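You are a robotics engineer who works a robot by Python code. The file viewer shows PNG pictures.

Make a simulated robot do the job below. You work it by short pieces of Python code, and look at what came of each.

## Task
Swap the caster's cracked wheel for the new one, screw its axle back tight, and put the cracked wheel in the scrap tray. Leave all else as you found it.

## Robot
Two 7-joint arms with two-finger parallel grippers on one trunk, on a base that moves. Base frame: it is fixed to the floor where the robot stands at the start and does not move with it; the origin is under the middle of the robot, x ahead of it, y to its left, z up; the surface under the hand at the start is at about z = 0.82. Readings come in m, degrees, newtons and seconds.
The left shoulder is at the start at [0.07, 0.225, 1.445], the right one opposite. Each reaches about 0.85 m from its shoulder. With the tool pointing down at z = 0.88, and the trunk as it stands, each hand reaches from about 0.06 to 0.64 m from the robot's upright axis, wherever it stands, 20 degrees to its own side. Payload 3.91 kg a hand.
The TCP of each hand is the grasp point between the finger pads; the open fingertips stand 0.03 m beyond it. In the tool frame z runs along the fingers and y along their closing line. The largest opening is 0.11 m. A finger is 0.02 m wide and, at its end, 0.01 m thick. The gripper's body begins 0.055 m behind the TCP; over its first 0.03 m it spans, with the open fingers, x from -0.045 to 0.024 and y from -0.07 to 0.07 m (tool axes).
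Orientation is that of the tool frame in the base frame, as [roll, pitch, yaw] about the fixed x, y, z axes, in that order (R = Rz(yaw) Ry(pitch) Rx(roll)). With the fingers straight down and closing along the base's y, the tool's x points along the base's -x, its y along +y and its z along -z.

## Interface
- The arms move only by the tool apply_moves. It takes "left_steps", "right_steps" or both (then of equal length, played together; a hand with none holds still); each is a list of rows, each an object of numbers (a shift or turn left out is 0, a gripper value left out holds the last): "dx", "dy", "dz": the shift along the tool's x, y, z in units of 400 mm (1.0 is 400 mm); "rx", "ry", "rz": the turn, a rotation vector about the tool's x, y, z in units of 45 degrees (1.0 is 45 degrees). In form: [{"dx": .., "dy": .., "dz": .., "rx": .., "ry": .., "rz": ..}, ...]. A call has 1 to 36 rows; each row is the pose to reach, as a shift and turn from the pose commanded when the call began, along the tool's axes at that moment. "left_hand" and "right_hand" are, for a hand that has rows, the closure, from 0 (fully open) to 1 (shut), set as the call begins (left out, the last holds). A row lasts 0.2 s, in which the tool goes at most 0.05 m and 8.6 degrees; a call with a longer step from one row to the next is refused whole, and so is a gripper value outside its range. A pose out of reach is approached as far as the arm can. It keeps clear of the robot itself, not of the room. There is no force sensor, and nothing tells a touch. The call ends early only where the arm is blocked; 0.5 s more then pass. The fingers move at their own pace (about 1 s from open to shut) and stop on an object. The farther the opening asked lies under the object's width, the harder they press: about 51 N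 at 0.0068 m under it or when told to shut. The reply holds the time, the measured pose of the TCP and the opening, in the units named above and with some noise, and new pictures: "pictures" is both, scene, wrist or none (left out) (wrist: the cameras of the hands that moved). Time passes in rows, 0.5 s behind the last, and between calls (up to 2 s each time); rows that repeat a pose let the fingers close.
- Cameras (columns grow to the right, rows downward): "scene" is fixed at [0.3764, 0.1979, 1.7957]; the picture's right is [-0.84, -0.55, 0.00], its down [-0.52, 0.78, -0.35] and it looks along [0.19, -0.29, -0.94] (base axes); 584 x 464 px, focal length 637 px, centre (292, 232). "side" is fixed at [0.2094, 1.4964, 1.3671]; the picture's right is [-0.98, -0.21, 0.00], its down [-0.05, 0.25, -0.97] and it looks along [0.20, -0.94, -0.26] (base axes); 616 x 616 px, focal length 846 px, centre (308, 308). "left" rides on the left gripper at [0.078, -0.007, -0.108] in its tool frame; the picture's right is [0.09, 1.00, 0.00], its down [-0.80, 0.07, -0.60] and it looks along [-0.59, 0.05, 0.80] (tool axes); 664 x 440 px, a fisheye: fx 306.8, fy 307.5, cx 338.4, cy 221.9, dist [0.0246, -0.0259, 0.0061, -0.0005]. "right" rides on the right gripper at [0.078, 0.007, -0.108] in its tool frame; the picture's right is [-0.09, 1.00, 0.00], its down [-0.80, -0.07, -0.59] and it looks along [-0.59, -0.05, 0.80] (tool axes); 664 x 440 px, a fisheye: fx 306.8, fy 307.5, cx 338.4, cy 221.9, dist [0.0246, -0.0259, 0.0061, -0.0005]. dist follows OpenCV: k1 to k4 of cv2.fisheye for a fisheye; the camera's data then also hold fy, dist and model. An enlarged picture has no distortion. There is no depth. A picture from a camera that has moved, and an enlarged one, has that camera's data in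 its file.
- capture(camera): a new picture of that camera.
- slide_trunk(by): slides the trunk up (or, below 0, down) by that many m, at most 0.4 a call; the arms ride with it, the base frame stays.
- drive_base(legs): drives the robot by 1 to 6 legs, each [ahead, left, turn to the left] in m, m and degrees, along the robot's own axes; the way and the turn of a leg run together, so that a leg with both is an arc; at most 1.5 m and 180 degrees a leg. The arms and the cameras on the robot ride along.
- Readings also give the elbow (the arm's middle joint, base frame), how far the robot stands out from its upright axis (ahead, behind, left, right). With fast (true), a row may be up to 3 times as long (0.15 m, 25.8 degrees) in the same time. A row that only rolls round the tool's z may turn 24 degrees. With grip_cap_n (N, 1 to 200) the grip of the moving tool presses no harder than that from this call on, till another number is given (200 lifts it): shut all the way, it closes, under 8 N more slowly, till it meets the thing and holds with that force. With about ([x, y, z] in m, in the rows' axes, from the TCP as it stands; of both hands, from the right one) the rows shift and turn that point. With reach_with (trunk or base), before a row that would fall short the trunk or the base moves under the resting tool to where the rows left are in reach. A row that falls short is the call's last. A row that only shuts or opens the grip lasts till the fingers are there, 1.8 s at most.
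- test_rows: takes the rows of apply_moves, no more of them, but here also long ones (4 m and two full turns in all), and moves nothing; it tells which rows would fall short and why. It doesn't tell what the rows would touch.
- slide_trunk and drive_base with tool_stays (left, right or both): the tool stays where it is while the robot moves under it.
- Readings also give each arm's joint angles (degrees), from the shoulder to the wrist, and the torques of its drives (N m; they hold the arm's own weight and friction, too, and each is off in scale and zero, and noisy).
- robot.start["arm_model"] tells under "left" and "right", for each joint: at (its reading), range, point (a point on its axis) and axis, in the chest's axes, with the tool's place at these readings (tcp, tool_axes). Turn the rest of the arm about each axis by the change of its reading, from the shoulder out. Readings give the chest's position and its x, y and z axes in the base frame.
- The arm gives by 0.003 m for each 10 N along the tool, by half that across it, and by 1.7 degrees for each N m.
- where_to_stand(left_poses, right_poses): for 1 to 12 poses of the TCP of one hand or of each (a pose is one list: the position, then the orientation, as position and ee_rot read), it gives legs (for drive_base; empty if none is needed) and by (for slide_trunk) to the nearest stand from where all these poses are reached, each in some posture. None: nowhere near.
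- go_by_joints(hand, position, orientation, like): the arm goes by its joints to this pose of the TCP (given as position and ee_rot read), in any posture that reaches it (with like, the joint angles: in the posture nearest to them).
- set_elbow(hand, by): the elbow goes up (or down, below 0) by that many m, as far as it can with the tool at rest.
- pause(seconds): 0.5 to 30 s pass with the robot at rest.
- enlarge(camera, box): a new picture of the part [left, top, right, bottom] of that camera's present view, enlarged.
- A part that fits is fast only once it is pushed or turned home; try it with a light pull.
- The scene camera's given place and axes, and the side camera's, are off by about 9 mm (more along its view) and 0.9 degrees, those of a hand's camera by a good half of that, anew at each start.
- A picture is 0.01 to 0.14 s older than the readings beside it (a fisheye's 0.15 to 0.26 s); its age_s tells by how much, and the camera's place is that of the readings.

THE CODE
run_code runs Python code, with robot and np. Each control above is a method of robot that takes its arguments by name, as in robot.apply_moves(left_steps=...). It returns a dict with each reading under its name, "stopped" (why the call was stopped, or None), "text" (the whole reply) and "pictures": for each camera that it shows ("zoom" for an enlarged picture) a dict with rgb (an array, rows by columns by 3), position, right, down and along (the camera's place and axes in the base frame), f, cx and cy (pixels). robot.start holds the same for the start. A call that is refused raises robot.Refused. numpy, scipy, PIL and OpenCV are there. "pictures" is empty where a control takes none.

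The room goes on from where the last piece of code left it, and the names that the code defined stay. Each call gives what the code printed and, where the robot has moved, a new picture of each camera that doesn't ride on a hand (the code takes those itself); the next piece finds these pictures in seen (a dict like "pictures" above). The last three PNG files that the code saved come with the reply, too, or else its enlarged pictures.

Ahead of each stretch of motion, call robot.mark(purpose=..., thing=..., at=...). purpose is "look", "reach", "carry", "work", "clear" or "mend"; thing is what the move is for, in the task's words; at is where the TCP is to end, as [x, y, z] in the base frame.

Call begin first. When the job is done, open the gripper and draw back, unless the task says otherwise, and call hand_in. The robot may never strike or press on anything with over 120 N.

Request:
begin()

```text
The code runs in /workdir/runs/start0.
t: 0.0
left_position: [0.3595, 0.1064, 1.0346]
left_ee_rot: [-179.9, -0.1, 180.0]
left_grip_width: 0.11
left_joint angles: [-12.2, 0.8, -17.8, 117.5, -11.1, -105.8, 28.2]
left_joint torques: [5.68, -2.28, -0.81, 7.3, 0.04, -0.01, -0.07]
left_elbow: [0.0265, 0.2214, 1.147]
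right_position: [0.4883, -0.3709, 1.0132]
right_ee_rot: [179.9, -0.1, 179.9]
right_grip_width: 0.1101
right_joint angles: [11.5, 6.9, 12.3, 87.7, 22.1, -101.2, -35.1]
right_joint torques: [13.96, 4.75, 0.28, 8.68, 0.01, -0.1, -0.09]
right_elbow: [0.1479, -0.2626, 1.155]
trunk travel left (down, up): [-0.94, 0.0]
robot x, y, heading: [0.0028, 0.0008, 0.2]
stands out: [0.54, 0.265, 0.284, 0.442]
chest position: [0.0035, -0.0011, 1.4444]
chest axes: [[1.0, 0.0, -0.0028], [0.0, 1.0, 0.0008], [0.0028, -0.0008, 1.0]]
at 0 s; pictures: scene, side
```

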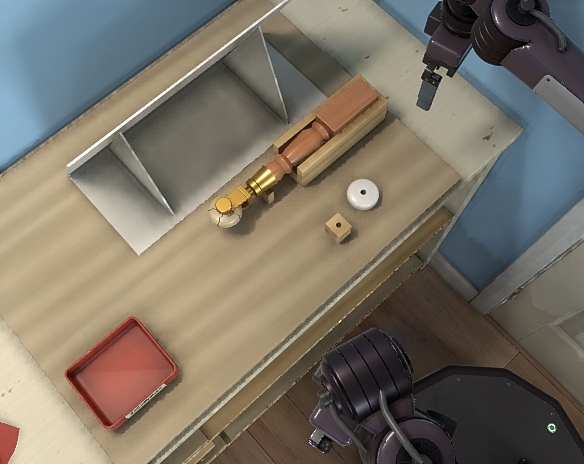

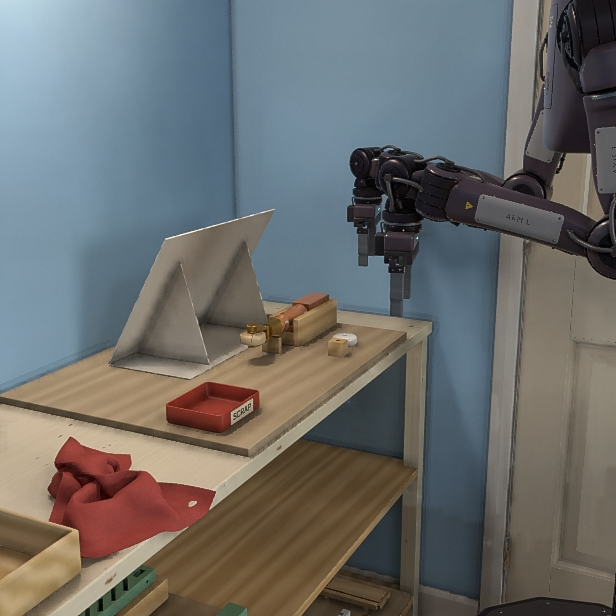

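```python
import cv2
from PIL import Image
print(robot.start.keys())
print(robot.start["arm_model"])
def save(p,name):
    Image.fromarray(np.asarray(p['rgb']).astype(np.uint8)).save(name)
z1=robot.enlarge(camera="scene",box=[195,160,295,240]); save(z1['pictures']['zoom'],'a.png')
z2=robot.enlarge(camera="side",box=[225,295,315,375]); save(z2['pictures']['zoom'],'b.png')
z3=robot.enlarge(camera="scene",box=[305,165,405,255]); save(z3['pictures']['zoom'],'c.png')
print(z1['text']); print({k:v for k,v in z1['pictures']['zoom'].items() if k!='rgb'})
```

```text
dict_keys(['stopped', 'text', 't', 'left_position', 'left_ee_rot', 'left_grip_width', 'left_joint angles', 'left_joint torques', 'left_elbow', 'right_position', 'right_ee_rot', 'right_grip_width', 'right_joint angles', 'right_joint torques', 'right_elbow', 'trunk travel left (down, up)', 'robot x, y, heading', 'stands out', 'chest position', 'chest axes', 'pictures', 'arm_model'])
{'left': {'at': [-12.16, 0.76, -17.78, 117.48, -11.07, -105.84, 28.2], 'range': [[-66.0, 170.0], [-23.0, 147.0], [-147.0, 147.0], [2.0, 144.0], [-84.0, 84.0], [-115.0, 115.0], [-172.0, 172.0]], 'point': [[0.0659, 0.1562, 0.0003], [0.0659, 0.2262, 0.0002], [0.0472, 0.2273, -0.0878], [0.0222, 0.2238, -0.2973], [0.2897, 0.1423, -0.2388], [0.3532, 0.1082, -0.218], [0.3534, 0.1082, -0.273]], 'axis': [[0.0, -1.0, 0.0008], [0.9781, -0.0002, -0.208], [0.2079, -0.0125, 0.9781], [-0.3014, -0.9521, 0.0519], [-0.245, 0.1299, 0.9608], [-0.4727, -0.8812, -0.0014], [-0.0046, 0.0009, 1.0]], 'slides': [False, False, False, False, False, False, False], 'tcp': [0.354, 0.1081, -0.408], 'tool_axes': [[-1.0, 0.0, -0.0046], [0.0001, 1.0, -0.0009], [0.0046, -0.0009, -1.0]]}, 'right': {'at': [11.51, 6.91, 12.25, 87.73, 22.1, -101.17, -35.13], 'range': [[-66.0, 170.0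], [-23.0, 147.0], [-147.0, 147.0], [2.0, 144.0], [-84.0, 84.0], [-115.0, 115.0], [-172.0, 172.0]], 'point': [[0.0659, -0.1538, 0.0005], [0.0659, -0.2238, 0.0006], [0.084, -0.2347, -0.0869], [0.1452, -0.2644, -0.2866], [0.4218, -0.328, -0.2537], [0.4819, -0.3703, -0.2389], [0.4821, -0.3703, -0.2939]], 'axis': [[0.0, -1.0, 0.0008], [-0.9793, -0.0002, -0.2023], [0.2008, -0.1211, -0.9721], [-0.2316, -0.9701, 0.073], [0.1629, -0.1127, -0.9802], [-0.5755, -0.8178, -0.0016], [0.0045, -0.0012, -1.0]], 'slides': [False, False, False, False, False, False, False], 'tcp': [0.4828, -0.3705, -0.4289], 'tool_axes': [[-1.0, 0.0, -0.0045], [0.0, 1.0, -0.0012], [0.0045, -0.0012, -1.0]]}}
5.80 times; it has an f, cx and cy of its own
{'position': array([0.3764, 0.1979, 1.7957]), 'right': array([-0.8352, -0.55  ,  0.    ]), 'down': array([-0.5153,  0.7824, -0.3498]), 'along': array([ 0.1924, -0.2922, -0.9368]), 'f': 3697.0, 'cx': 564.6, 'cy': 417.6, 'age_s': 0.091}
at 0 s; pictures: a.png, b.png, c.png
```

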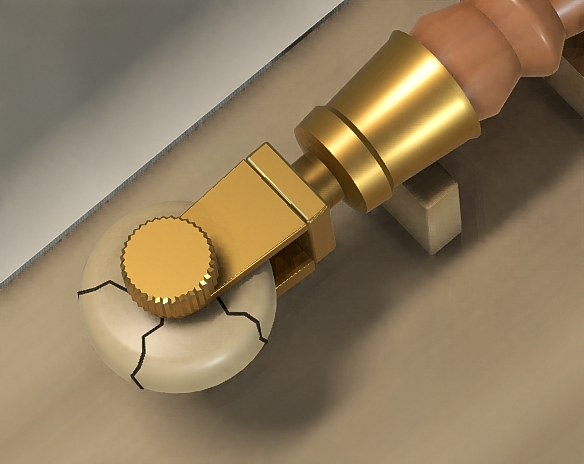

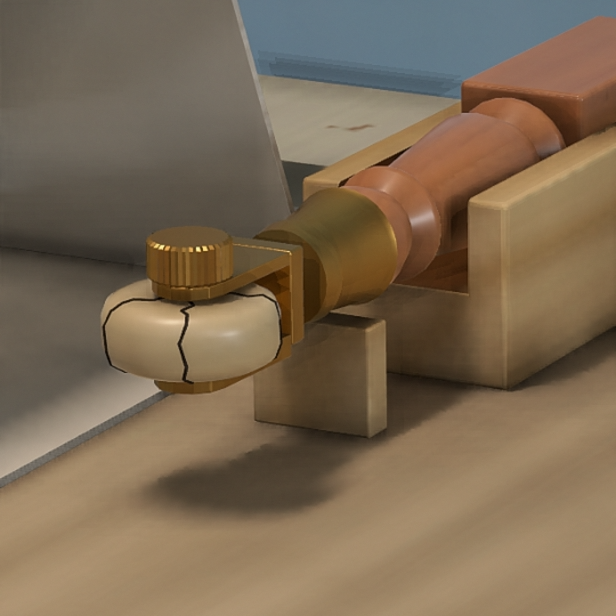

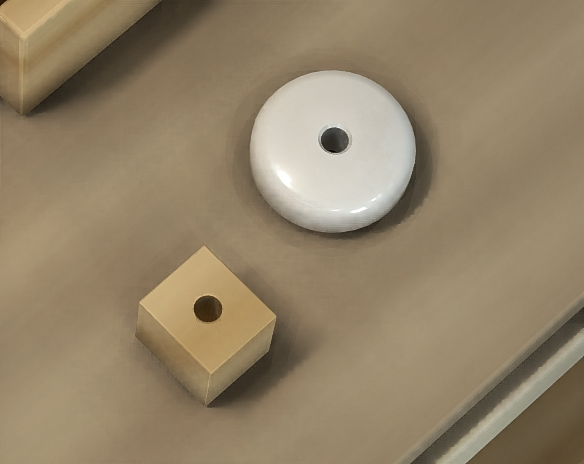

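```python
Z={'a':z1['pictures']['zoom'],'b':z2['pictures']['zoom'],'c':z3['pictures']['zoom']}
l=robot.capture(camera='left'); r=robot.capture(camera='right')
print(l['text']); 
L0=l['pictures']['left']; R0=r['pictures']['right']
print({k:v for k,v in L0.items() if k!='rgb'})
print({k:v for k,v in R0.items() if k!='rgb'})
save(L0,'l.png'); save(R0,'r.png')
z4=robot.enlarge(camera="side",box=[300,305,390,385]); save(z4['pictures']['zoom'],'d.png'); Z['d']=z4['pictures']['zoom']
```

```text
taken
{'position': array([0.2816, 0.1002, 1.1426]), 'right': array([-0.0875,  0.9961,  0.002 ]), 'down': array([0.8016, 0.0693, 0.5939]), 'along': array([ 0.5914,  0.0536, -0.8046]), 'f': 306.8, 'cx': 338.4, 'cy': 221.9, 'fy': 307.5, 'dist': array([ 0.0246, -0.0259,  0.0061, -0.0005]), 'model': 'fisheye', 'age_s': 0.238}
{'position': array([ 0.4098, -0.3637,  1.1208]), 'right': array([8.790e-02, 9.961e-01, 1.000e-04]), 'down': array([ 0.8019, -0.0708,  0.5932]), 'along': array([ 0.5909, -0.0521, -0.8051]), 'f': 306.8, 'cx': 338.4, 'cy': 221.9, 'fy': 307.5, 'dist': array([ 0.0246, -0.0259,  0.0061, -0.0005]), 'model': 'fisheye', 'age_s': 0.173}
at 0 s; pictures: l.png, r.png, d.png
```

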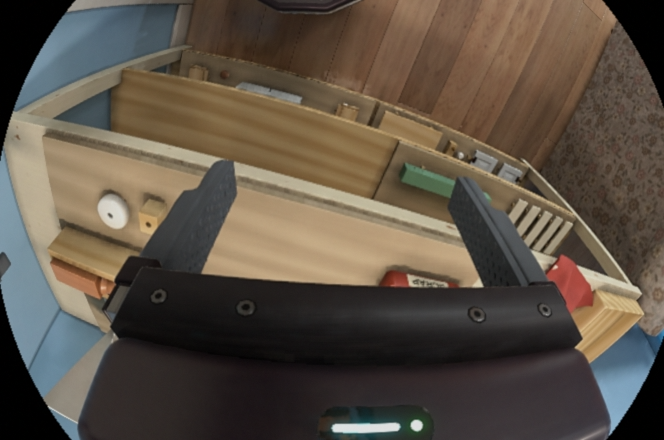

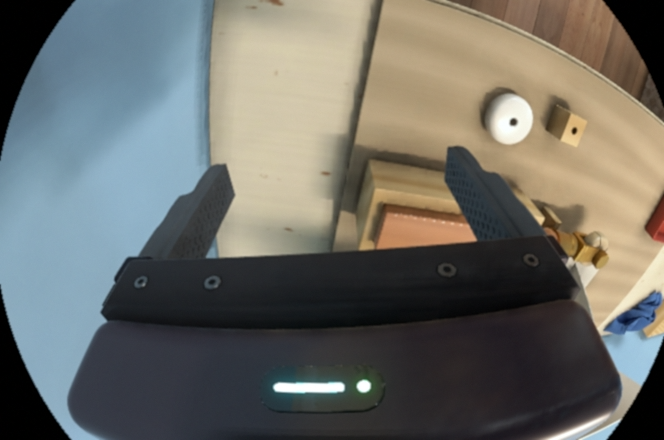

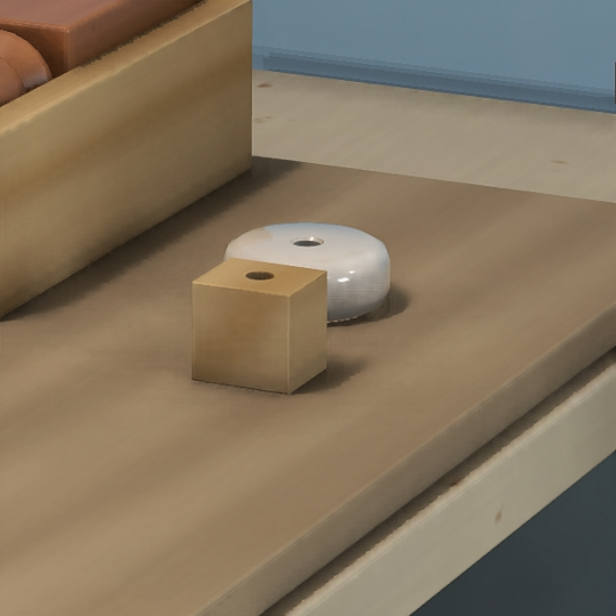

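```python
from scipy.spatial.transform import Rotation as Rot
from scipy.optimize import least_squares
np.set_printoptions(precision=4,suppress=True,linewidth=150)
def ray(c,u,v):
    fy=c.get('fy',c['f'])
    x=(u-c['cx'])/c['f']; y=(v-c['cy'])/fy
    if c.get('model')=='fisheye':
        k=c['dist']; td=np.hypot(x,y); th=td
        for _ in range(20):
            th-= (th*(1+k[0]*th**2+k[1]*th**4+k[2]*th**6+k[3]*th**8)-td)/(1+3*k[0]*th**2+5*k[1]*th**4+7*k[2]*th**6+9*k[3]*th**8)
        s=np.sin(th)/max(td,1e-9); d=np.array([x*s,y*s,np.cos(th)])
    else: d=np.array([x,y,1.])
    d=d[0]*np.array(c['right'])+d[1]*np.array(c['down'])+d[2]*np.array(c['along'])
    return np.array(c['position'],float),d/np.linalg.norm(d)
def proj(c,P):
    q=np.asarray(P,float)-np.array(c['position'])
    x=q@np.array(c['right']); y=q@np.array(c['down']); z=q@np.array(c['along'])
    fy=c.get('fy',c['f'])
    if c.get('model')=='fisheye':
        k=c['dist']; r=np.hypot(x,y); th=np.arctan2(r,z)
        td=th*(1+k[0]*th**2+k[1]*th**4+k[2]*th**6+k[3]*th**8)
        return np.stack([c['cx']+c['f']*td*x/r,c['cy']+fy*td*y/r],-1)
    return np.stack([c['cx']+c['f']*x/z,c['cy']+fy*y/z],-1)
def tri(obs):
    A=np.zeros((3,3));b=np.zeros(3);rs=[]
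    for c,u,v in obs:
        o,d=ray(c,u,v); M=np.eye(3)-np.outer(d,d); A+=M;b+=M@o; rs.append((o,M))
    P=np.linalg.solve(A,b)
    return P,np.array([np.linalg.norm(M@(P-o)) for o,M in rs])
def onz(c,u,v,z):
    o,d=ray(c,u,v); return o+d*(z-o[2])/d[2]
print('head top',tri([(Z['a'],168,259),(Z['b'],189,237)]))
print('wheel hole',tri([(Z['c'],335,140),(Z['d'],308,243)]))
print('block hole',tri([(Z['c'],208,309),(Z['d'],260,276)]))
print('wheel hole',tri([(Z['c'],335,140),(Z['d'],308,243),(R0,513.5,122),(L0,112,212)]))
print('block hole',tri([(Z['c'],208,309),(Z['d'],260,276),(R0,574,130.5),(L0,147,223)]))
print('wheel hole',tri([(R0,513.5,122),(L0,112,212)]))
print('block hole',tri([(R0,574,130.5),(L0,147,223)]))
z5=robot.enlarge(camera="right",box=[470,70,610,170]); save(z5['pictures']['zoom'],'a.png'); Z['e']=z5['pictures']['zoom']
z6=robot.enlarge(camera="right",box=[520,190,630,290]); save(z6['pictures']['zoom'],'b.png'); Z['f']=z6['pictures']['zoom']
z7=robot.enlarge(camera="left",box=[70,170,190,260]); save(z7['pictures']['zoom'],'c.png'); Z['g']=z7['pictures']['zoom']
print({k:v for k,v in Z['e'].items() if k!='rgb'})
```

```text
head top (array([ 0.6637, -0.0613,  0.9029]), array([0.0071, 0.0071]))
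wheel hole (array([ 0.5053, -0.2228,  0.8416]), array([0.0079, 0.0079]))
block hole (array([ 0.507 , -0.1475,  0.8534]), array([0.0077, 0.0077]))
wheel hole (array([ 0.5028, -0.204 ,  0.8524]), array([0.0146, 0.0101, 0.0063, 0.0074]))
block hole (array([ 0.5043, -0.1313,  0.8653]), array([0.0131, 0.0106, 0.0064, 0.0061]))
wheel hole (array([ 0.5027, -0.1961,  0.8516]), array([0.0024, 0.0024]))
block hole (array([ 0.5033, -0.1246,  0.8672]), array([0.0028, 0.0028]))
{'position': array([ 0.4098, -0.3637,  1.1208]), 'right': array([0.0879, 0.9961, 0.0001]), 'down': array([ 0.8019, -0.0708,  0.5932]), 'along': array([ 0.5909, -0.0521, -0.8051]), 'f': 714.6, 'cx': -328.6, 'cy': 673.4, 'age_s': 0.173}
at 0 s; pictures: a.png, b.png, c.png
```

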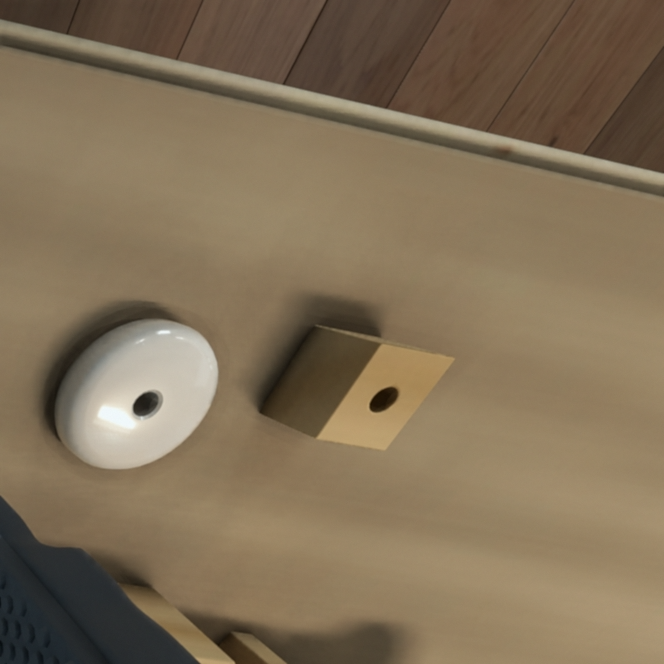

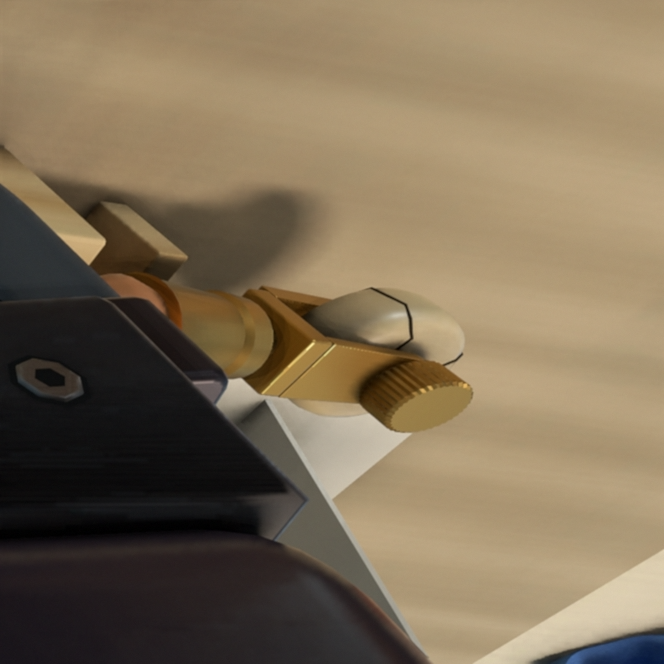

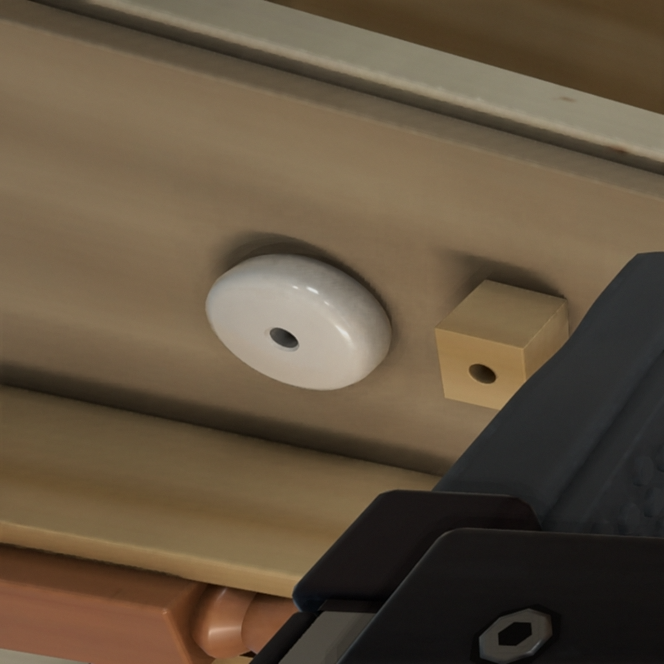

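```python
def zoom(cam,box,key=None,fn=None):
    z=robot.enlarge(camera=cam,box=[int(round(b)) for b in box])['pictures']['zoom']
    if key: Z[key]=z
    if fn: save(z,fn)
    return z
zoom('scene',[390,50,470,120],'s_rf','a.png')
zoom('side',[340,220,440,330],'d_f','b.png')
zoom('scene',[290,400,370,464],'s_lf','c.png')
```

```text
at 0 s; pictures: a.png, b.png, c.png
```

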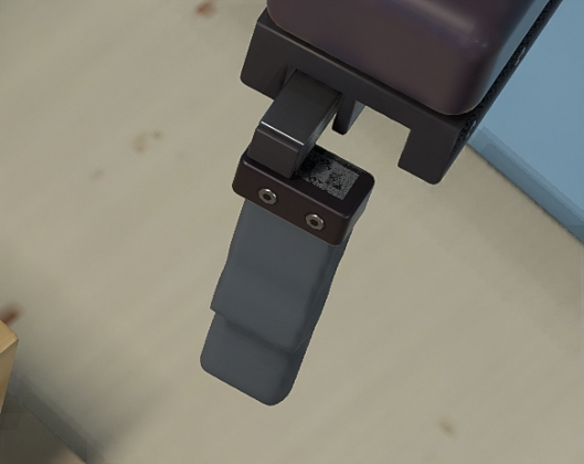

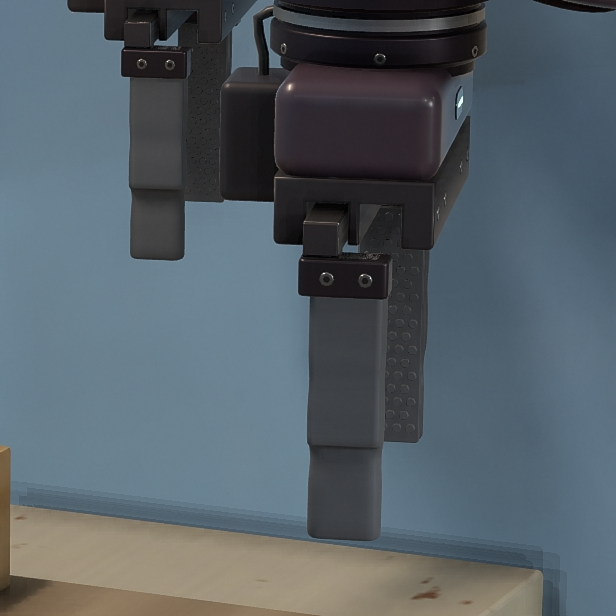

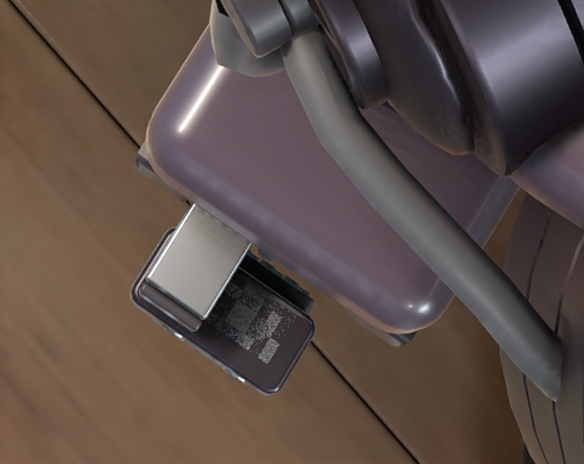

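```python
zoom('left',[160,140,280,280],'l_f1','a.png')
zoom('left',[430,150,550,290],'l_f2','b.png')
zoom('right',[150,140,270,280],'r_f1','c.png')
zoom('right',[425,125,545,265],'r_f2')
```

```text
at 0 s; pictures: a.png, b.png, c.png
```

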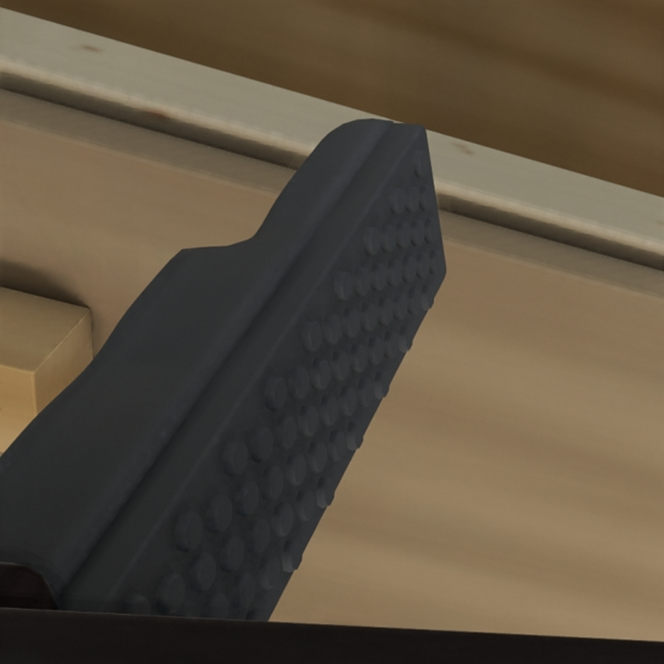

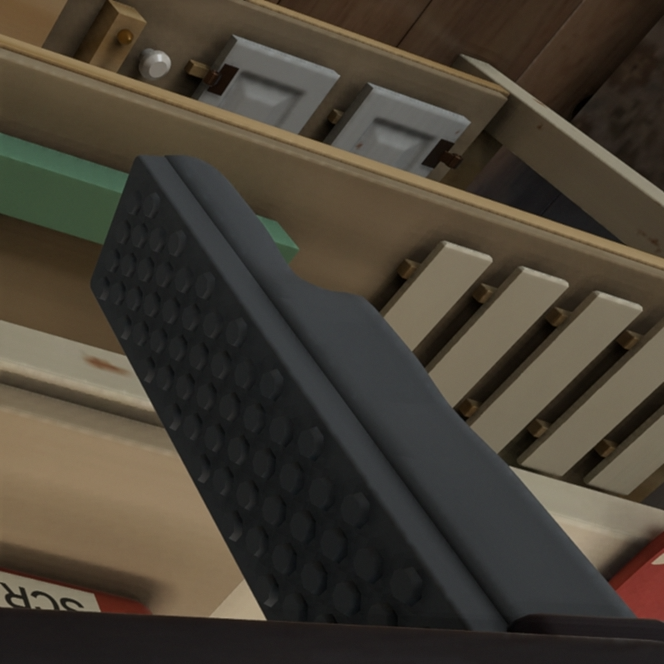

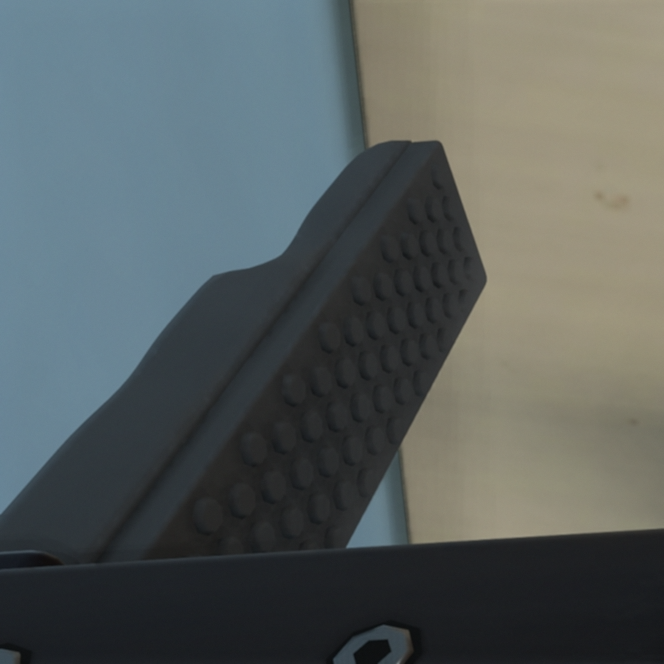

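```python
S=robot.start
def pose(r,h):
    return np.array(r[h+'_position'],float),Rot.from_euler('xyz',r[h+'_ee_rot'],degrees=True).as_matrix()
pl,Rl=pose(S,'left'); pr,Rr=pose(S,'right')
for key,(p,R),sy in [('l_f1',(pl,Rl),-1),('l_f2',(pl,Rl),1),('r_f1',(pr,Rr),-1),('r_f2',(pr,Rr),1)]:
    print(key,[proj(Z[key],p+R@np.array([x,sy*0.055,0.03])) for x in (0.01,-0.01)])
for key,(p,R) in [('s_rf',(pr,Rr)),('d_f',(pr,Rr)),('d_f',(pl,Rl))]:
    for y in (0.065,0.055,-0.055):
        print(key,y,[proj(Z[key],p+R@np.array([x,y,0.03])) for x in (0.01,-0.01)])
save(Z['r_f2'],'a.png')
zoom('scene',[260,60,410,190],'s_leg','b.png')
zoom('side',[255,280,355,370],'d_leg','c.png')
```

```text
l_f1 [array([410.5304, 126.0479]), array([431.4089, 272.6002])]
l_f2 [array([ 69.9279, 159.1882]), array([ 26.9055, 287.9902])]
r_f1 [array([470.8418, 208.5978]), array([516.0489, 342.0513])]
r_f2 [array([ 95.6406, 221.7697]), array([ 76.4894, 359.753 ])]
s_rf 0.065 [array([251.1294, 466.454 ]), array([171.8199, 422.741 ])]
s_rf 0.055 [array([273.4067, 433.34  ]), array([194.2535, 389.9021])]
s_rf -0.055 [array([509.495 ,  82.4072]), array([432.0345,  41.8318])]
d_f 0.065 [array([143.6987, 242.3496]), array([ 93.2537, 240.2087])]
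d_f 0.055 [array([147.583 , 237.2594]), array([ 97.3844, 235.1405])]
d_f -0.055 [array([187.8508, 184.4907]), array([140.212, 182.593])]
d_f 0.065 [array([336.3742, 522.8744]), array([267.6779, 519.18  ])]
d_f 0.055 [array([340.2404, 513.9739]), array([272.0004, 510.3307])]
d_f -0.055 [array([379.528 , 423.5289]), array([315.9346, 420.3862])]
at 0 s; pictures: a.png, b.png, c.png
```

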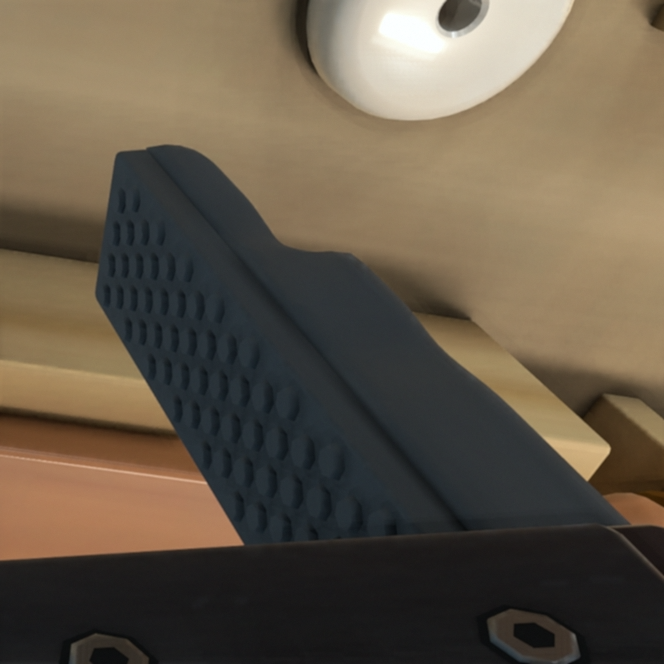

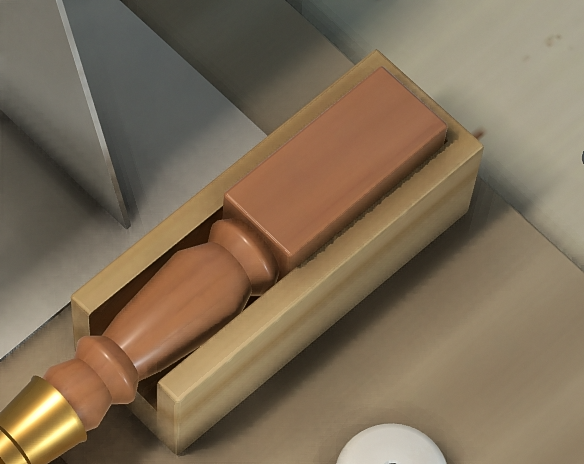

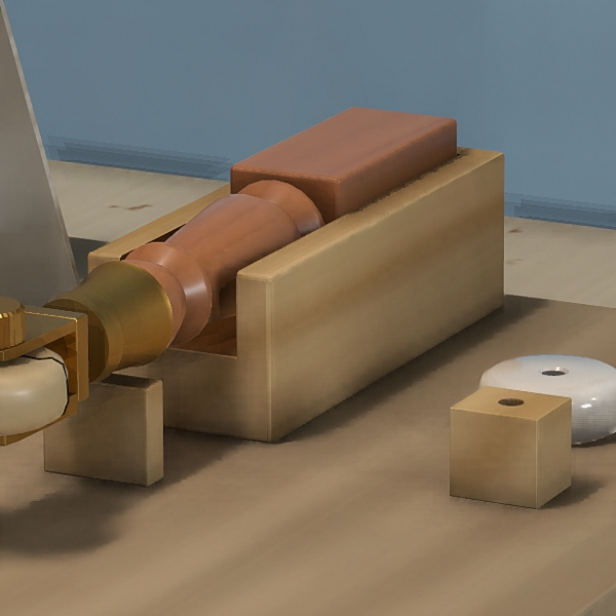

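```python
CAMOF={'a':'scene','c':'scene','s_rf':'scene','s_leg':'scene','b':'side','d':'side','d_f':'side','d_leg':'side','e':'right','f':'right','r_f1':'right','r_f2':'right','g':'left','l_f1':'left','l_f2':'left'}
CN=['scene','side','left','right']
CORR={n:np.zeros(6) for n in CN}
def corr(c,d):
    M=np.stack([c['right'],c['down'],c['along']],1).astype(float)
    U,_,Vt=np.linalg.svd(M); M=U@Vt
    o={k:v for k,v in c.items() if k!='rgb'}
    o['position']=np.array(c['position'])+M@d[:3]
    M2=M@Rot.from_rotvec(d[3:]).as_matrix()
    o['right'],o['down'],o['along']=M2.T
    return o
OBS={
'bh':[('c',208,309),('d',260,276),('e',384,399.5),('g',482,373.5)],
'wh':[('c',335,140),('d',308,243),('e',147,404),('g',284.5,338.5)],
'head':[('a',168,259),('b',189,237),('f',431,407)],
'b+-':[('c',204,246),('d',232,259),('e',317,437),('g',446,398)],
'b--':[('c',276,317),('d',327,270),('e',381,344),('g',436,328)],
'b-+':[('c',210,374),('d',289,295),('e',455,358),('g',524,348)],
'b++':[('c',139,303),('d',192,283),('e',386,450)],
'B--':[('c',272,350),('d',327,368),('e',317,325),('g',486,280)],
'B-+':[('c',208,406),('d',289,393),('g',566,298)],
'B++':[('c',137,335),('d',192,379)],
'c-+':[('s_leg',176,399),('d_leg',271,278),('r_f2',611,450),('f',105,243)],
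'C-+':[('s_leg',179,455),('d_leg',272,442),('r_f2',470,320)],
'c--':[('s_leg',483,147),('d_leg',503,153)],
'C--':[('s_leg',470,211),('d_leg',503,307)],
'l-+':[('s_leg',291,255),('d_leg',336,180)],
'l++':[('s_leg',225,195),('d_leg',232,169)],
'l--':[('s_leg',447,127),('d_leg',457,119)],
'l+-':[('s_leg',383,67),('d_leg',352,108)],
}
# finger observations: key, (p,R), sx, sy, outer, u, v, sigma px
FOBS=[('l_f1',(pl,Rl),1,-1,0,425,125,3),('l_f1',(pl,Rl),-1,-1,0,446,274,3),('l_f2',(pl,Rl),1,1,0,136,156,3),('l_f2',(pl,Rl),-1,1,0,91,287,3),
('r_f1',(pr,Rr),1,-1,0,441,141,3),('r_f1',(pr,Rr),-1,-1,0,487,281,3),('r_f2',(pr,Rr),1,1,0,117,152,3),('r_f2',(pr,Rr),-1,1,0,95,294,3),
('d_f',(pl,Rl),0,1,1,343.5,540,2.5),('d_f',(pl,Rl),1,-1,0,422,443,2.5),('d_f',(pr,Rr),0,1,1,157,260,2.5),('s_rf',(pr,Rr),0,1,1,241,391,5)]
SAMEZ=[['bh','b+-','b--','b-+','b++'],['B--','B-+','B++','C-+','C--'],['c-+','c--'],['l-+','l++','l--','l+-']]
SAMEXY=[('b--','B--'),('b-+','B-+'),('b++','B++'),('c-+','C-+'),('c--','C--')]
PTS={}; FG=np.array([0.0102,0.056,0.03])
PSIG={}  # per-picture-set pose nuisance: group name by key
def bundle(verbose=True):
    global FG
    names=list(OBS)
    for n in names:
        if n not in PTS: PTS[n]=tri([(corr(Z[k],CORR[CAMOF[k]]),u,v) for k,u,v in OBS[n]])[0]
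    groups=sorted(set(PSIG.values()))
    x0=np.concatenate([np.concatenate([CORR[n] for n in CN]),FG,np.concatenate([PTS[n] for n in names]),np.zeros(6*len(groups))])
    def unpack(x):
        C={n:x[6*i:6*i+6] for i,n in enumerate(CN)}
        P={n:x[27+3*i:30+3*i] for i,n in enumerate(names)}
        o=27+3*len(names)
        G={g:x[o+6*i:o+6*i+6] for i,g in enumerate(groups)}
        return C,x[24:27],P,G
    lab=[]
    def res(x):
        C,fg,P,G=unpack(x); r=[]; lab.clear()
        cams={k:corr(Z[k],C[CAMOF[k]]+(G[PSIG[k]] if k in PSIG else 0)) for k in CAMOF}
        for n in names:
            for k,u,v in OBS[n]:
                s=1.5 if Z[k].get('model')!='fisheye' else 0.8
                r+=list((proj(cams[k],P[n])-[u,v])/s); lab.extend([(n,k)]*2)
        for k,(p,R),sx,sy,out,u,v,s in FOBS:
            c=corr(Z[k],C[CAMOF[k]])
            r+=list((proj(c,p+R@np.array([sx*fg[0],sy*(fg[1]+out*0.008),fg[2]]))-[u,v])/s); lab.extend([('fing',k)]*2)
        for n in CN:
            st,sr=(0.007,np.radians(0.6)) if n in('scene','side') else (0.0035,np.radians(0.35))
            r+=list(C[n][:3]/st)+list(C[n][3:]/sr); lab.extend([('prior',n)]*6)
        r+=list((fg-[0.0102,0.0555,0.03])/[0.0005,0.001,0.001]); lab.extend([('fg','')]*3)
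        for g in groups:
            r+=list(G[g][:3]/0.0004)+list(G[g][3:]/np.radians(0.1)); lab.extend([('pose',g)]*6)
        for g in SAMEZ:
            for n in g[1:]: r.append((P[n][2]-P[g[0]][2])/0.0004); lab.append(('z',n))
        for a,b in SAMEXY: r+=list((P[a][:2]-P[b][:2])/0.0004); lab.extend([('xy',a)]*2)
        return np.array(r)
    s=least_squares(res,x0,x_scale=0.001,loss='soft_l1',f_scale=2.0)
    C,fg,P,G=unpack(s.x); CORR.update(C); PTS.update(P); FG=fg
    global GC; GC=G
    r=res(s.x)
    cov=np.linalg.inv(s.jac.T@s.jac); sd=np.sqrt(np.diag(cov)); _,_,Psd,_=unpack(sd)
    if verbose:
        print('rms',np.sqrt(np.mean(r**2)),'fg',fg)
        for n in CN: print(n,C[n][:3]*1000,np.degrees(C[n][3:]))
        for n in names: print(n,P[n],Psd[n]*1000)
        print([(lab[i],round(r[i],1)) for i in np.argsort(-abs(r))[:8]])
bundle()
def CC(k): return corr(Z[k],CORR[CAMOF[k]])
```

```text
rms 0.5419424215879827 fg [0.0098 0.0562 0.0298]
scene [ 6.9113  1.8446 -8.3148] [-0.6859 -0.79   -0.1941]
side [-2.773  -1.3802  2.1254] [ 0.2121 -0.381   0.1398]
left [-4.8517 -1.5712  5.4375] [-0.432  -0.1072  0.2208]
right [0.6863 6.9023 4.9169] [-0.2852  0.0025 -0.1506]
bh [ 0.5102 -0.1261  0.8668] [0.6357 0.8144 1.2188]
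wh [ 0.509  -0.1995  0.8557] [0.6462 0.7714 1.271 ]
head [ 0.665  -0.0413  0.9145] [0.8539 1.052  1.4461]
b+- [ 0.5221 -0.1427  0.8668] [0.6465 0.7979 1.2361]
b-- [ 0.4917 -0.1354  0.8668] [0.6179 0.7991 1.2209]
b-+ [ 0.4983 -0.1089  0.8667] [0.632  0.8142 1.227 ]
b++ [ 0.5288 -0.1162  0.8667] [0.6603 0.8553 1.2451]
B-- [ 0.4915 -0.1354  0.8367] [0.6501 0.8175 1.2749]
B-+ [ 0.498  -0.1091  0.8366] [0.6674 0.8353 1.2836]
B++ [ 0.5288 -0.1164  0.8367] [0.6933 0.8911 1.299 ]
c-+ [ 0.5996 -0.1599  0.8958] [0.7137 0.7514 1.2827]
C-+ [ 0.5994 -0.1601  0.8366] [0.7645 0.7836 1.3262]
c-- [ 0.5535 -0.3431  0.8958] [0.8397 1.1944 1.3108]
C-- [ 0.5534 -0.3433  0.8367] [0.8533 1.2054 1.3334]
l-+ [ 0.594  -0.2406  0.9095] [0.8566 1.1091 1.3949]
l++ [ 0.6342 -0.2499  0.9093] [0.9276 1.1518 1.4236]
l-- [ 0.5695 -0.3345  0.9096] [0.8892 1.2926 1.4157]
l+- [ 0.6109 -0.3453  0.9095] [0.9753 1.3543 1.426 ]
[(('prior', 'right'), np.float64(2.0)), (('prior', 'left'), np.float64(1.6)), (('c-+', 's_leg'), np.float64(1.6)), (('B--', 'c'), np.float64(-1.4)), (('prior', 'right'), np.float64(1.4)), (('prior', 'left'), np.float64(-1.4)), (('prior', 'scene'), np.float64(-1.3)), (('prior', 'left'), np.float64(-1.2))]
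at 0 s; pictures: none, as the robot has not moved
```

```python
Z['S']=S['pictures']['scene']; Z['D']=S['pictures']['side']; CAMOF['S']='scene'; CAMOF['D']='side'
sc,sd=CC('S'),CC('D')
print('panel top near',tri([(sc,68,168),(sd,165,238)]))
print('panel top far',tri([(sc,289,0),(sd,274,209)]))
print('base near front',tri([(sc,139,254),(sd,190,378)]))
print('base near back',onz(sd,110,363,0.838))
print('gusset near bot',tri([(sc,174,214),(sd,209,363)]),'top',tri([(sc,120,133),(sd,181,262)]))
print('gusset far bot',tri([(sc,288,123),(sd,268,328)]),'top',tri([(sc,261,28),(sd,246,242)]))
for uv in [(133,317),(181,370),(110,432),(65,374)]: print('tray',onz(sc,*uv,0.865))
print('tray',tri([(sc,110,431),(sd,221,415)]),tri([(sc,65,374),(sd,166,404)]),tri([(sc,181,370),(sd,259,391)]),tri([(sc,133,317),(sd,207,382)]))
print('bench corner',tri([(sc,522,130),(sd,431,322)]),'edge',onz(sc,160,464,0.82),onz(sc,340,300,0.82))
print('wall', onz(sc,430,262,0), onz(sc,470,312,0),onz(sc,584,410,0))
zoom('side',[232,315,282,360],'b2','a.png'); CAMOF['b2']='side'
zoom('scene',[203,180,263,235],'a2','b.png'); CAMOF['a2']='scene'
zoom('right',[560,220,615,275],'f2','c.png'); CAMOF['f2']='right'
```

```text
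panel top near (array([0.7904, 0.0753, 1.102 ]), array([0.0014, 0.0014]))
panel top far (array([ 0.6885, -0.2732,  1.1122]), array([0.0091, 0.0091]))
base near front (array([0.7525, 0.0819, 0.8403]), array([0.0001, 0.0001]))
base near back [0.9413 0.0238 0.838 ]
gusset near bot (array([ 0.7453, -0.0029,  0.8429]), array([0.001, 0.001])) top (array([ 0.7994, -0.0147,  1.0405]), array([0.0014, 0.0014]))
gusset far bot (array([ 0.6857, -0.2397,  0.85  ]), array([0.0025, 0.0025])) top (array([ 0.7407, -0.2613,  1.0372]), array([0.0002, 0.0002]))
tray [0.6881 0.1676 0.865 ]
tray [0.5809 0.1901 0.865 ]
tray [0.6121 0.3145 0.865 ]
tray [0.718  0.2885 0.865 ]
tray (array([0.6136, 0.3134, 0.8687]), array([0.0016, 0.0016])) (array([0.7166, 0.2881, 0.8696]), array([0.0003, 0.0003])) (array([0.5843, 0.1908, 0.866 ]), array([0.0036, 0.0036])) (array([0.688 , 0.1678, 0.8671]), array([0.0006, 0.0006]))
bench corner (array([ 0.3474, -0.4644,  0.8217]), array([0., 0.])) edge [0.535  0.3141 0.82  ] [ 0.4481 -0.0367  0.82  ]
wall [ 0.3555 -0.4762  0.    ] [ 0.186 -0.409  0.   ] [-0.2004 -0.3411  0.    ]
at 0 s; pictures: a.png, b.png, c.png
```

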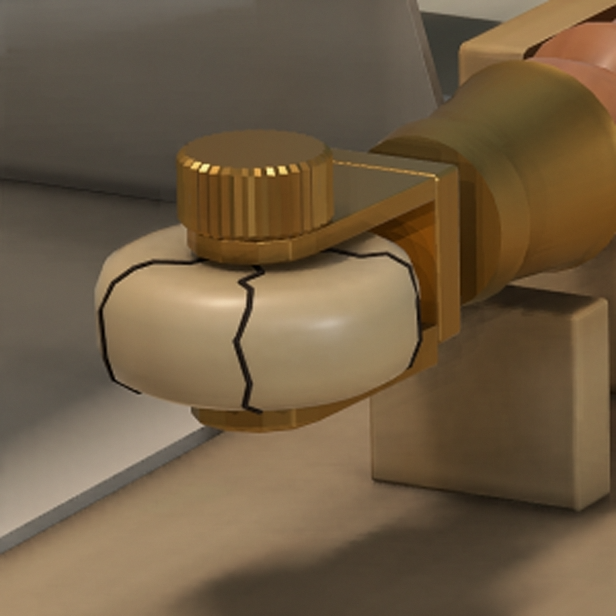

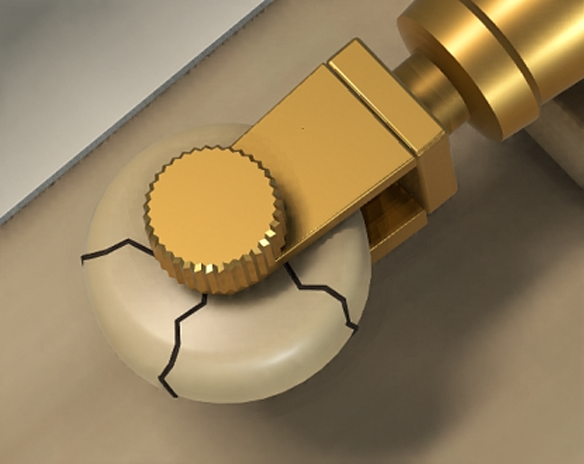

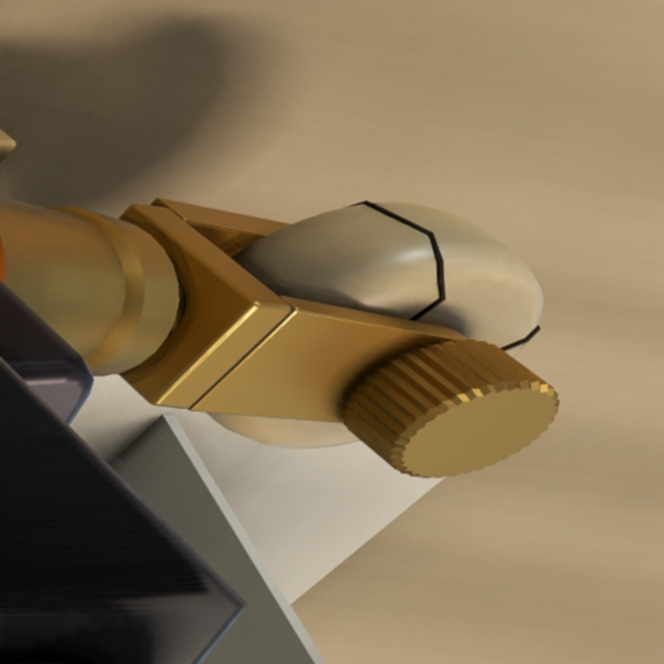

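```python
U=np.array([0.244,0.970,0]);U/=np.linalg.norm(U); W=np.array([U[1],-U[0],0]); ZZ=np.array([0,0,1.])
OBS['head']=[('a2',213,207),('b2',255,152),('f2',476,430)]
OBS['k-']=[('a2',418,157),('b2',438,177),('f2',296,310)]
OBS['k+']=[('a2',327,63),('f2',191,409)]
OBS['K-']=[('a2',428,213),('b2',441,340)]
OBS['crack']=[('a2',356,329),('f2',365,203),('b2',411,368)]
bundle(False)
H=PTS['head']
def loc(P,O=None):
    O=H if O is None else O
    return np.array([(P-O)@U,(P-O)@W,P[2]])*1000
for n in ['head','k-','k+','K-','crack']: print(n,PTS[n],loc(PTS[n]))
c=CC('b2')
def onplane(c,u,v,P0,n):
    o,d=ray(c,u,v); return o+d*((P0-o)@n)/(d@n)
dv=H-c['position']; dv[2]=0; dv/=np.linalg.norm(dv)
for nm,uv,off in [('head L',(177,170),0),('head R',(333,170),0),('wheel L',(95,310),0),('wheel R',(422,310),0),('head top front',(255,174),-.0115),('head bot front',(255,236),-.012),('plate top front',(255,243),-.011),('plate bot front',(255,264),-.011),('low plate bot front',(255,432),-.011)]:
    P=onplane(c,*uv,H+dv*off,dv); print(nm,loc(P),np.linalg.norm((P-H)[:2])*1000)
def eul(R): return list(Rot.from_matrix(R).as_euler('xyz',degrees=True))
def Rdown(a):  # a: base azimuth (deg) of tool x (camera side)
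    a=np.radians(a); x=np.array([np.cos(a),np.sin(a),0]); z=np.array([0,0,-1.]); return np.stack([x,np.cross(z,x),z],1)
AU=np.degrees(np.arctan2(U[1],U[0])); print(AU)
lp=[[0.665,-0.041,0.90]+eul(Rdown(AU)),[0.665,-0.041,0.97]+eul(Rdown(AU)),[0.509,-0.1995,0.868]+eul(Rdown(AU)),[0.65,0.24,0.875]+eul(Rdown(AU))]
rp=[[0.665,-0.041,0.935]+eul(Rdown(a)) for a in (50,166,280)]+[[0.665,-0.041,1.0]+eul(Rdown(166))]
w=robot.where_to_stand(left_poses=lp,right_poses=rp); print(w['text'])
```

```text
head [ 0.6655 -0.0424  0.9135] [  0.       0.     913.5377]
k- [ 0.6442 -0.0741  0.9019] [-35.9912 -12.9115 901.8891]
k+ [ 0.6689 -0.08    0.9017] [-35.6414  12.4139 901.7366]
K- [ 0.6442 -0.0739  0.8744] [-35.7283 -13.0232 874.4459]
crack [ 0.6411 -0.0457  0.8788] [ -9.1878 -22.8392 878.7883]
head L [  6.3423  10.7674 911.172 ] 12.496458130350128
head R [ -6.2687 -10.6423 910.5594] 12.351366205811377
wheel L [ 13.2598  22.5111 888.1999] 26.126087485148762
wheel R [-13.2696 -22.5277 886.8585] 26.14537855751296
head top front [  9.9559  -5.7567 913.4969] 11.500374296784383
head bot front [ 10.498   -5.8214 903.4075] 12.004060230684102
plate top front [  9.6491  -5.2923 901.9565] 11.00516772038258
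plate bot front [  9.687   -5.228  898.4799] 11.00770443223114
low plate bot front [  9.9911  -4.7117 870.5331] 11.046369290090176
75.8803970668651
legs: [[0.15, -0.075, 0.0]]
by: -0.2
at 0 s; pictures: scene, side
```

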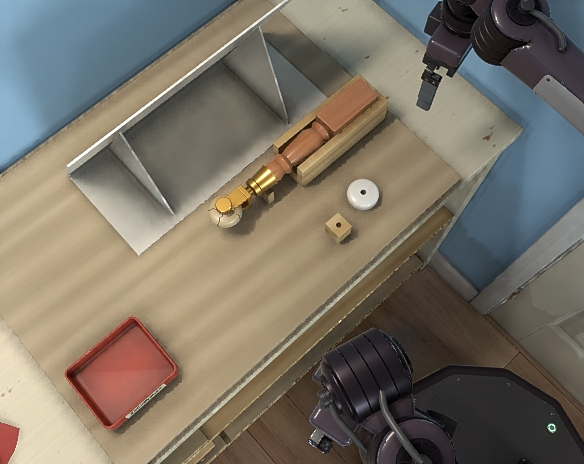

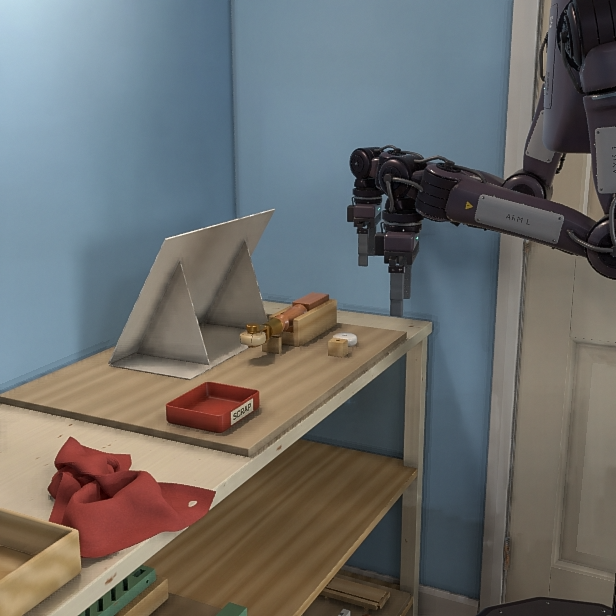

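```python
AM=S['arm_model']
def fk(h,q,full=False):
    m=AM[h]; R=np.eye(3); t=np.zeros(3); pts=[];axs=[]
    for i in range(7):
        a=np.array(m['axis'][i]);a=a/np.linalg.norm(a); p=np.array(m['point'][i])
        pts.append(R@p+t); axs.append(R@a)
        Ri=Rot.from_rotvec(a*np.radians(q[i]-m['at'][i])).as_matrix()
        t=R@(p-Ri@p)+t; R=R@Ri
    P=R@np.array(m['tcp'])+t; Rt=R@np.array(m['tool_axes']).T
    return (P,Rt,np.array(pts),np.array(axs)) if full else (P,Rt)
def ik(h,P,R,chest,yaw=0,q0=None):
    m=AM[h]; rg=np.array(m['range']); Rc=Rot.from_euler('z',yaw,degrees=True).as_matrix()
    Pc=Rc.T@(np.array(P)-chest); Rt=Rc.T@R
    q0=np.array(m['at'] if q0 is None else q0,float)
    def f(q):
        p,r=fk(h,q)
        return np.concatenate([(p-Pc)*1000,Rot.from_matrix(r@Rt.T).as_rotvec()*300,(q-q0)[:6]*0.003])
    s=least_squares(f,np.clip(q0,rg[:,0]+3,rg[:,1]-3),bounds=(rg[:,0]+2,rg[:,1]-2))
    p,r,pts,_=fk(h,s.x,True)
    return s.x,np.linalg.norm(s.fun[:6]),Rc@pts[3]+chest
for (bx,by,yaw,dz) in [(0.10,0,0,-0.15),(0.12,0,0,-0.15),(0.12,-0.02,-7,-0.15),(0.12,-0.02,-7,-0.2),(0.11,0.0,-14,-0.2)]:
    ch=np.array([bx+0.003,by,1.4444+dz]); print('stand',bx,by,yaw,dz)
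    for h,P,a in [('left',[0.665,-0.041,0.905],AU),('left',[0.509,-0.1995,0.868],AU),('left',[0.65,0.24,0.875],AU),('right',[0.665,-0.041,0.935],166),('right',[0.665,-0.041,1.0],166),('right',[0.56,-0.33,1.05],166)]:
        q,e,el=ik(h,P,Rdown(a),ch,yaw); print(' ',h,P,np.round(q),round(e,1),el)
```

```text
stand 0.1 0 0 -0.15
  left [0.665, -0.041, 0.905] [ 35. -17. -21.  58.  -7. -97. -70.] 0.0 [0.3491 0.1305 1.0737]
  left [0.509, -0.1995, 0.868] [ 19. -21. -48.  68.  -5. -94. -48.] 22.9 [0.2726 0.1046 1.0399]
  left [0.65, 0.24, 0.875] [  20.    0.    3.   80.   -4. -100. -103.] 0.0 [0.2926 0.2284 1.0205]
  right [0.665, -0.041, 0.935] [  31.  -10.  -21.   73.   11. -105.   26.] 0.0 [ 0.3363 -0.1668  1.0518]
  right [0.665, -0.041, 1.0] [  34.  -12.  -17.   78.   -0. -113.   34.] 3.9 [ 0.3481 -0.1578  1.0628]
  right [0.56, -0.33, 1.05] [   9.    3.   15.  114.    0. -113.   -1.] 76.5 [ 0.2379 -0.2426  1.0029]
stand 0.12 0 0 -0.15
  left [0.665, -0.041, 0.905] [ 31. -16. -23.  64.  -8. -99. -68.] 0.0 [0.3526 0.1343 1.0597]
  left [0.509, -0.1995, 0.868] [ 18. -21. -50.  69.  -1. -95. -50.] 15.9 [0.2845 0.1041 1.037 ]
  left [0.65, 0.24, 0.875] [  16.    0.    3.   85.   -4. -102. -103.] 0.0 [0.2936 0.2274 1.0127]
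  right [0.665, -0.041, 0.935] [  27.   -9.  -22.   78.   10. -107.   28.] 0.0 [ 0.341  -0.1721  1.0408]
  right [0.665, -0.041, 1.0] [  30.  -11.  -18.   83.   -0. -113.   35.] 12.9 [ 0.3522 -0.1611  1.0504]
  right [0.56, -0.33, 1.05] [   5.    1.   16.  119.    0. -113.   -2.] 79.0 [ 0.2355 -0.2372  0.9982]
stand 0.12 -0.02 -7 -0.15
  left [0.665, -0.041, 0.905] [  25.  -10.  -16.   76.   -8. -103.  -70.] 0.0 [0.3498 0.1223 1.0357]
  left [0.509, -0.1995, 0.868] [ 16. -17. -41.  75. -13. -98. -41.] 0.0 [0.2946 0.0866 1.026 ]
  left [0.65, 0.24, 0.875] [  11.    3.   13.   91.   -1. -103. -109.] 0.0 [0.2963 0.2041 1.0049]
  right [0.665, -0.041, 0.935] [  32.  -16.  -27.   67.    9. -103.   29.] 0.0 [ 0.3386 -0.1789  1.063 ]
  right [0.665, -0.041, 1.0] [  36.  -17.  -27.   73.    8. -112.   31.] 0.0 [ 0.3521 -0.1767  1.0747]
  right [0.56, -0.33, 1.05] [  10.    1.    4.  114.    0. -113.    3.] 76.3 [ 0.233  -0.2646  1.0034]
stand 0.12 -0.02 -7 -0.2
  left [0.665, -0.041, 0.905] [  27.  -11.  -16.   81.   -8. -110.  -71.] 0.0 [0.3572 0.1148 0.992 ]
  left [0.509, -0.1995, 0.868] [  16.  -19.  -39.   81.  -15. -106.  -40.] 0.0 [0.2934 0.0762 0.9801]
  left [0.65, 0.24, 0.875] [  13.    3.   12.   96.    1. -110. -110.] 0.0 [0.3072 0.2069 0.9583]
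  right [0.665, -0.041, 0.935] [  35.  -17.  -27.   72.    8. -110.   31.] 0.0 [ 0.3485 -0.1775  1.0213]
  right [0.665, -0.041, 1.0] [  39.  -20.  -23.   73.   -0. -113.   37.] 24.4 [ 0.363  -0.1664  1.0385]
  right [0.56, -0.33, 1.05] [  12.    1.    4.  117.    0. -113.    3.] 108.4 [ 0.2407 -0.2662  0.9555]
stand 0.11 0.0 -14 -0.2
  left [0.665, -0.041, 0.905] [  26.   -8.  -11.   84.   -7. -111.  -70.] 0.0 [0.363  0.1226 0.9865]
  left [0.509, -0.1995, 0.868] [  17.  -17.  -35.   82.  -14. -106.  -39.] 0.0 [0.3033 0.0835 0.9783]
  left [0.65, 0.24, 0.875] [  10.    4.   17.  100.    3. -111. -111.] 0.0 [0.308  0.2145 0.954 ]
  right [0.665, -0.041, 0.935] [  41.  -21.  -34.   61.   28. -107.   12.] 4.8 [ 0.3384 -0.1654  1.0466]
  right [0.665, -0.041, 1.0] [  45.  -21.  -33.   65.   25. -113.   15.] 12.6 [ 0.3516 -0.1689  1.0608]
  right [0.56, -0.33, 1.05] [  22.   -1.   -1.  104.    0. -113.    2.] 98.6 [ 0.2516 -0.2617  0.9748]
at 0 s; pictures: none, as the robot has not moved
```

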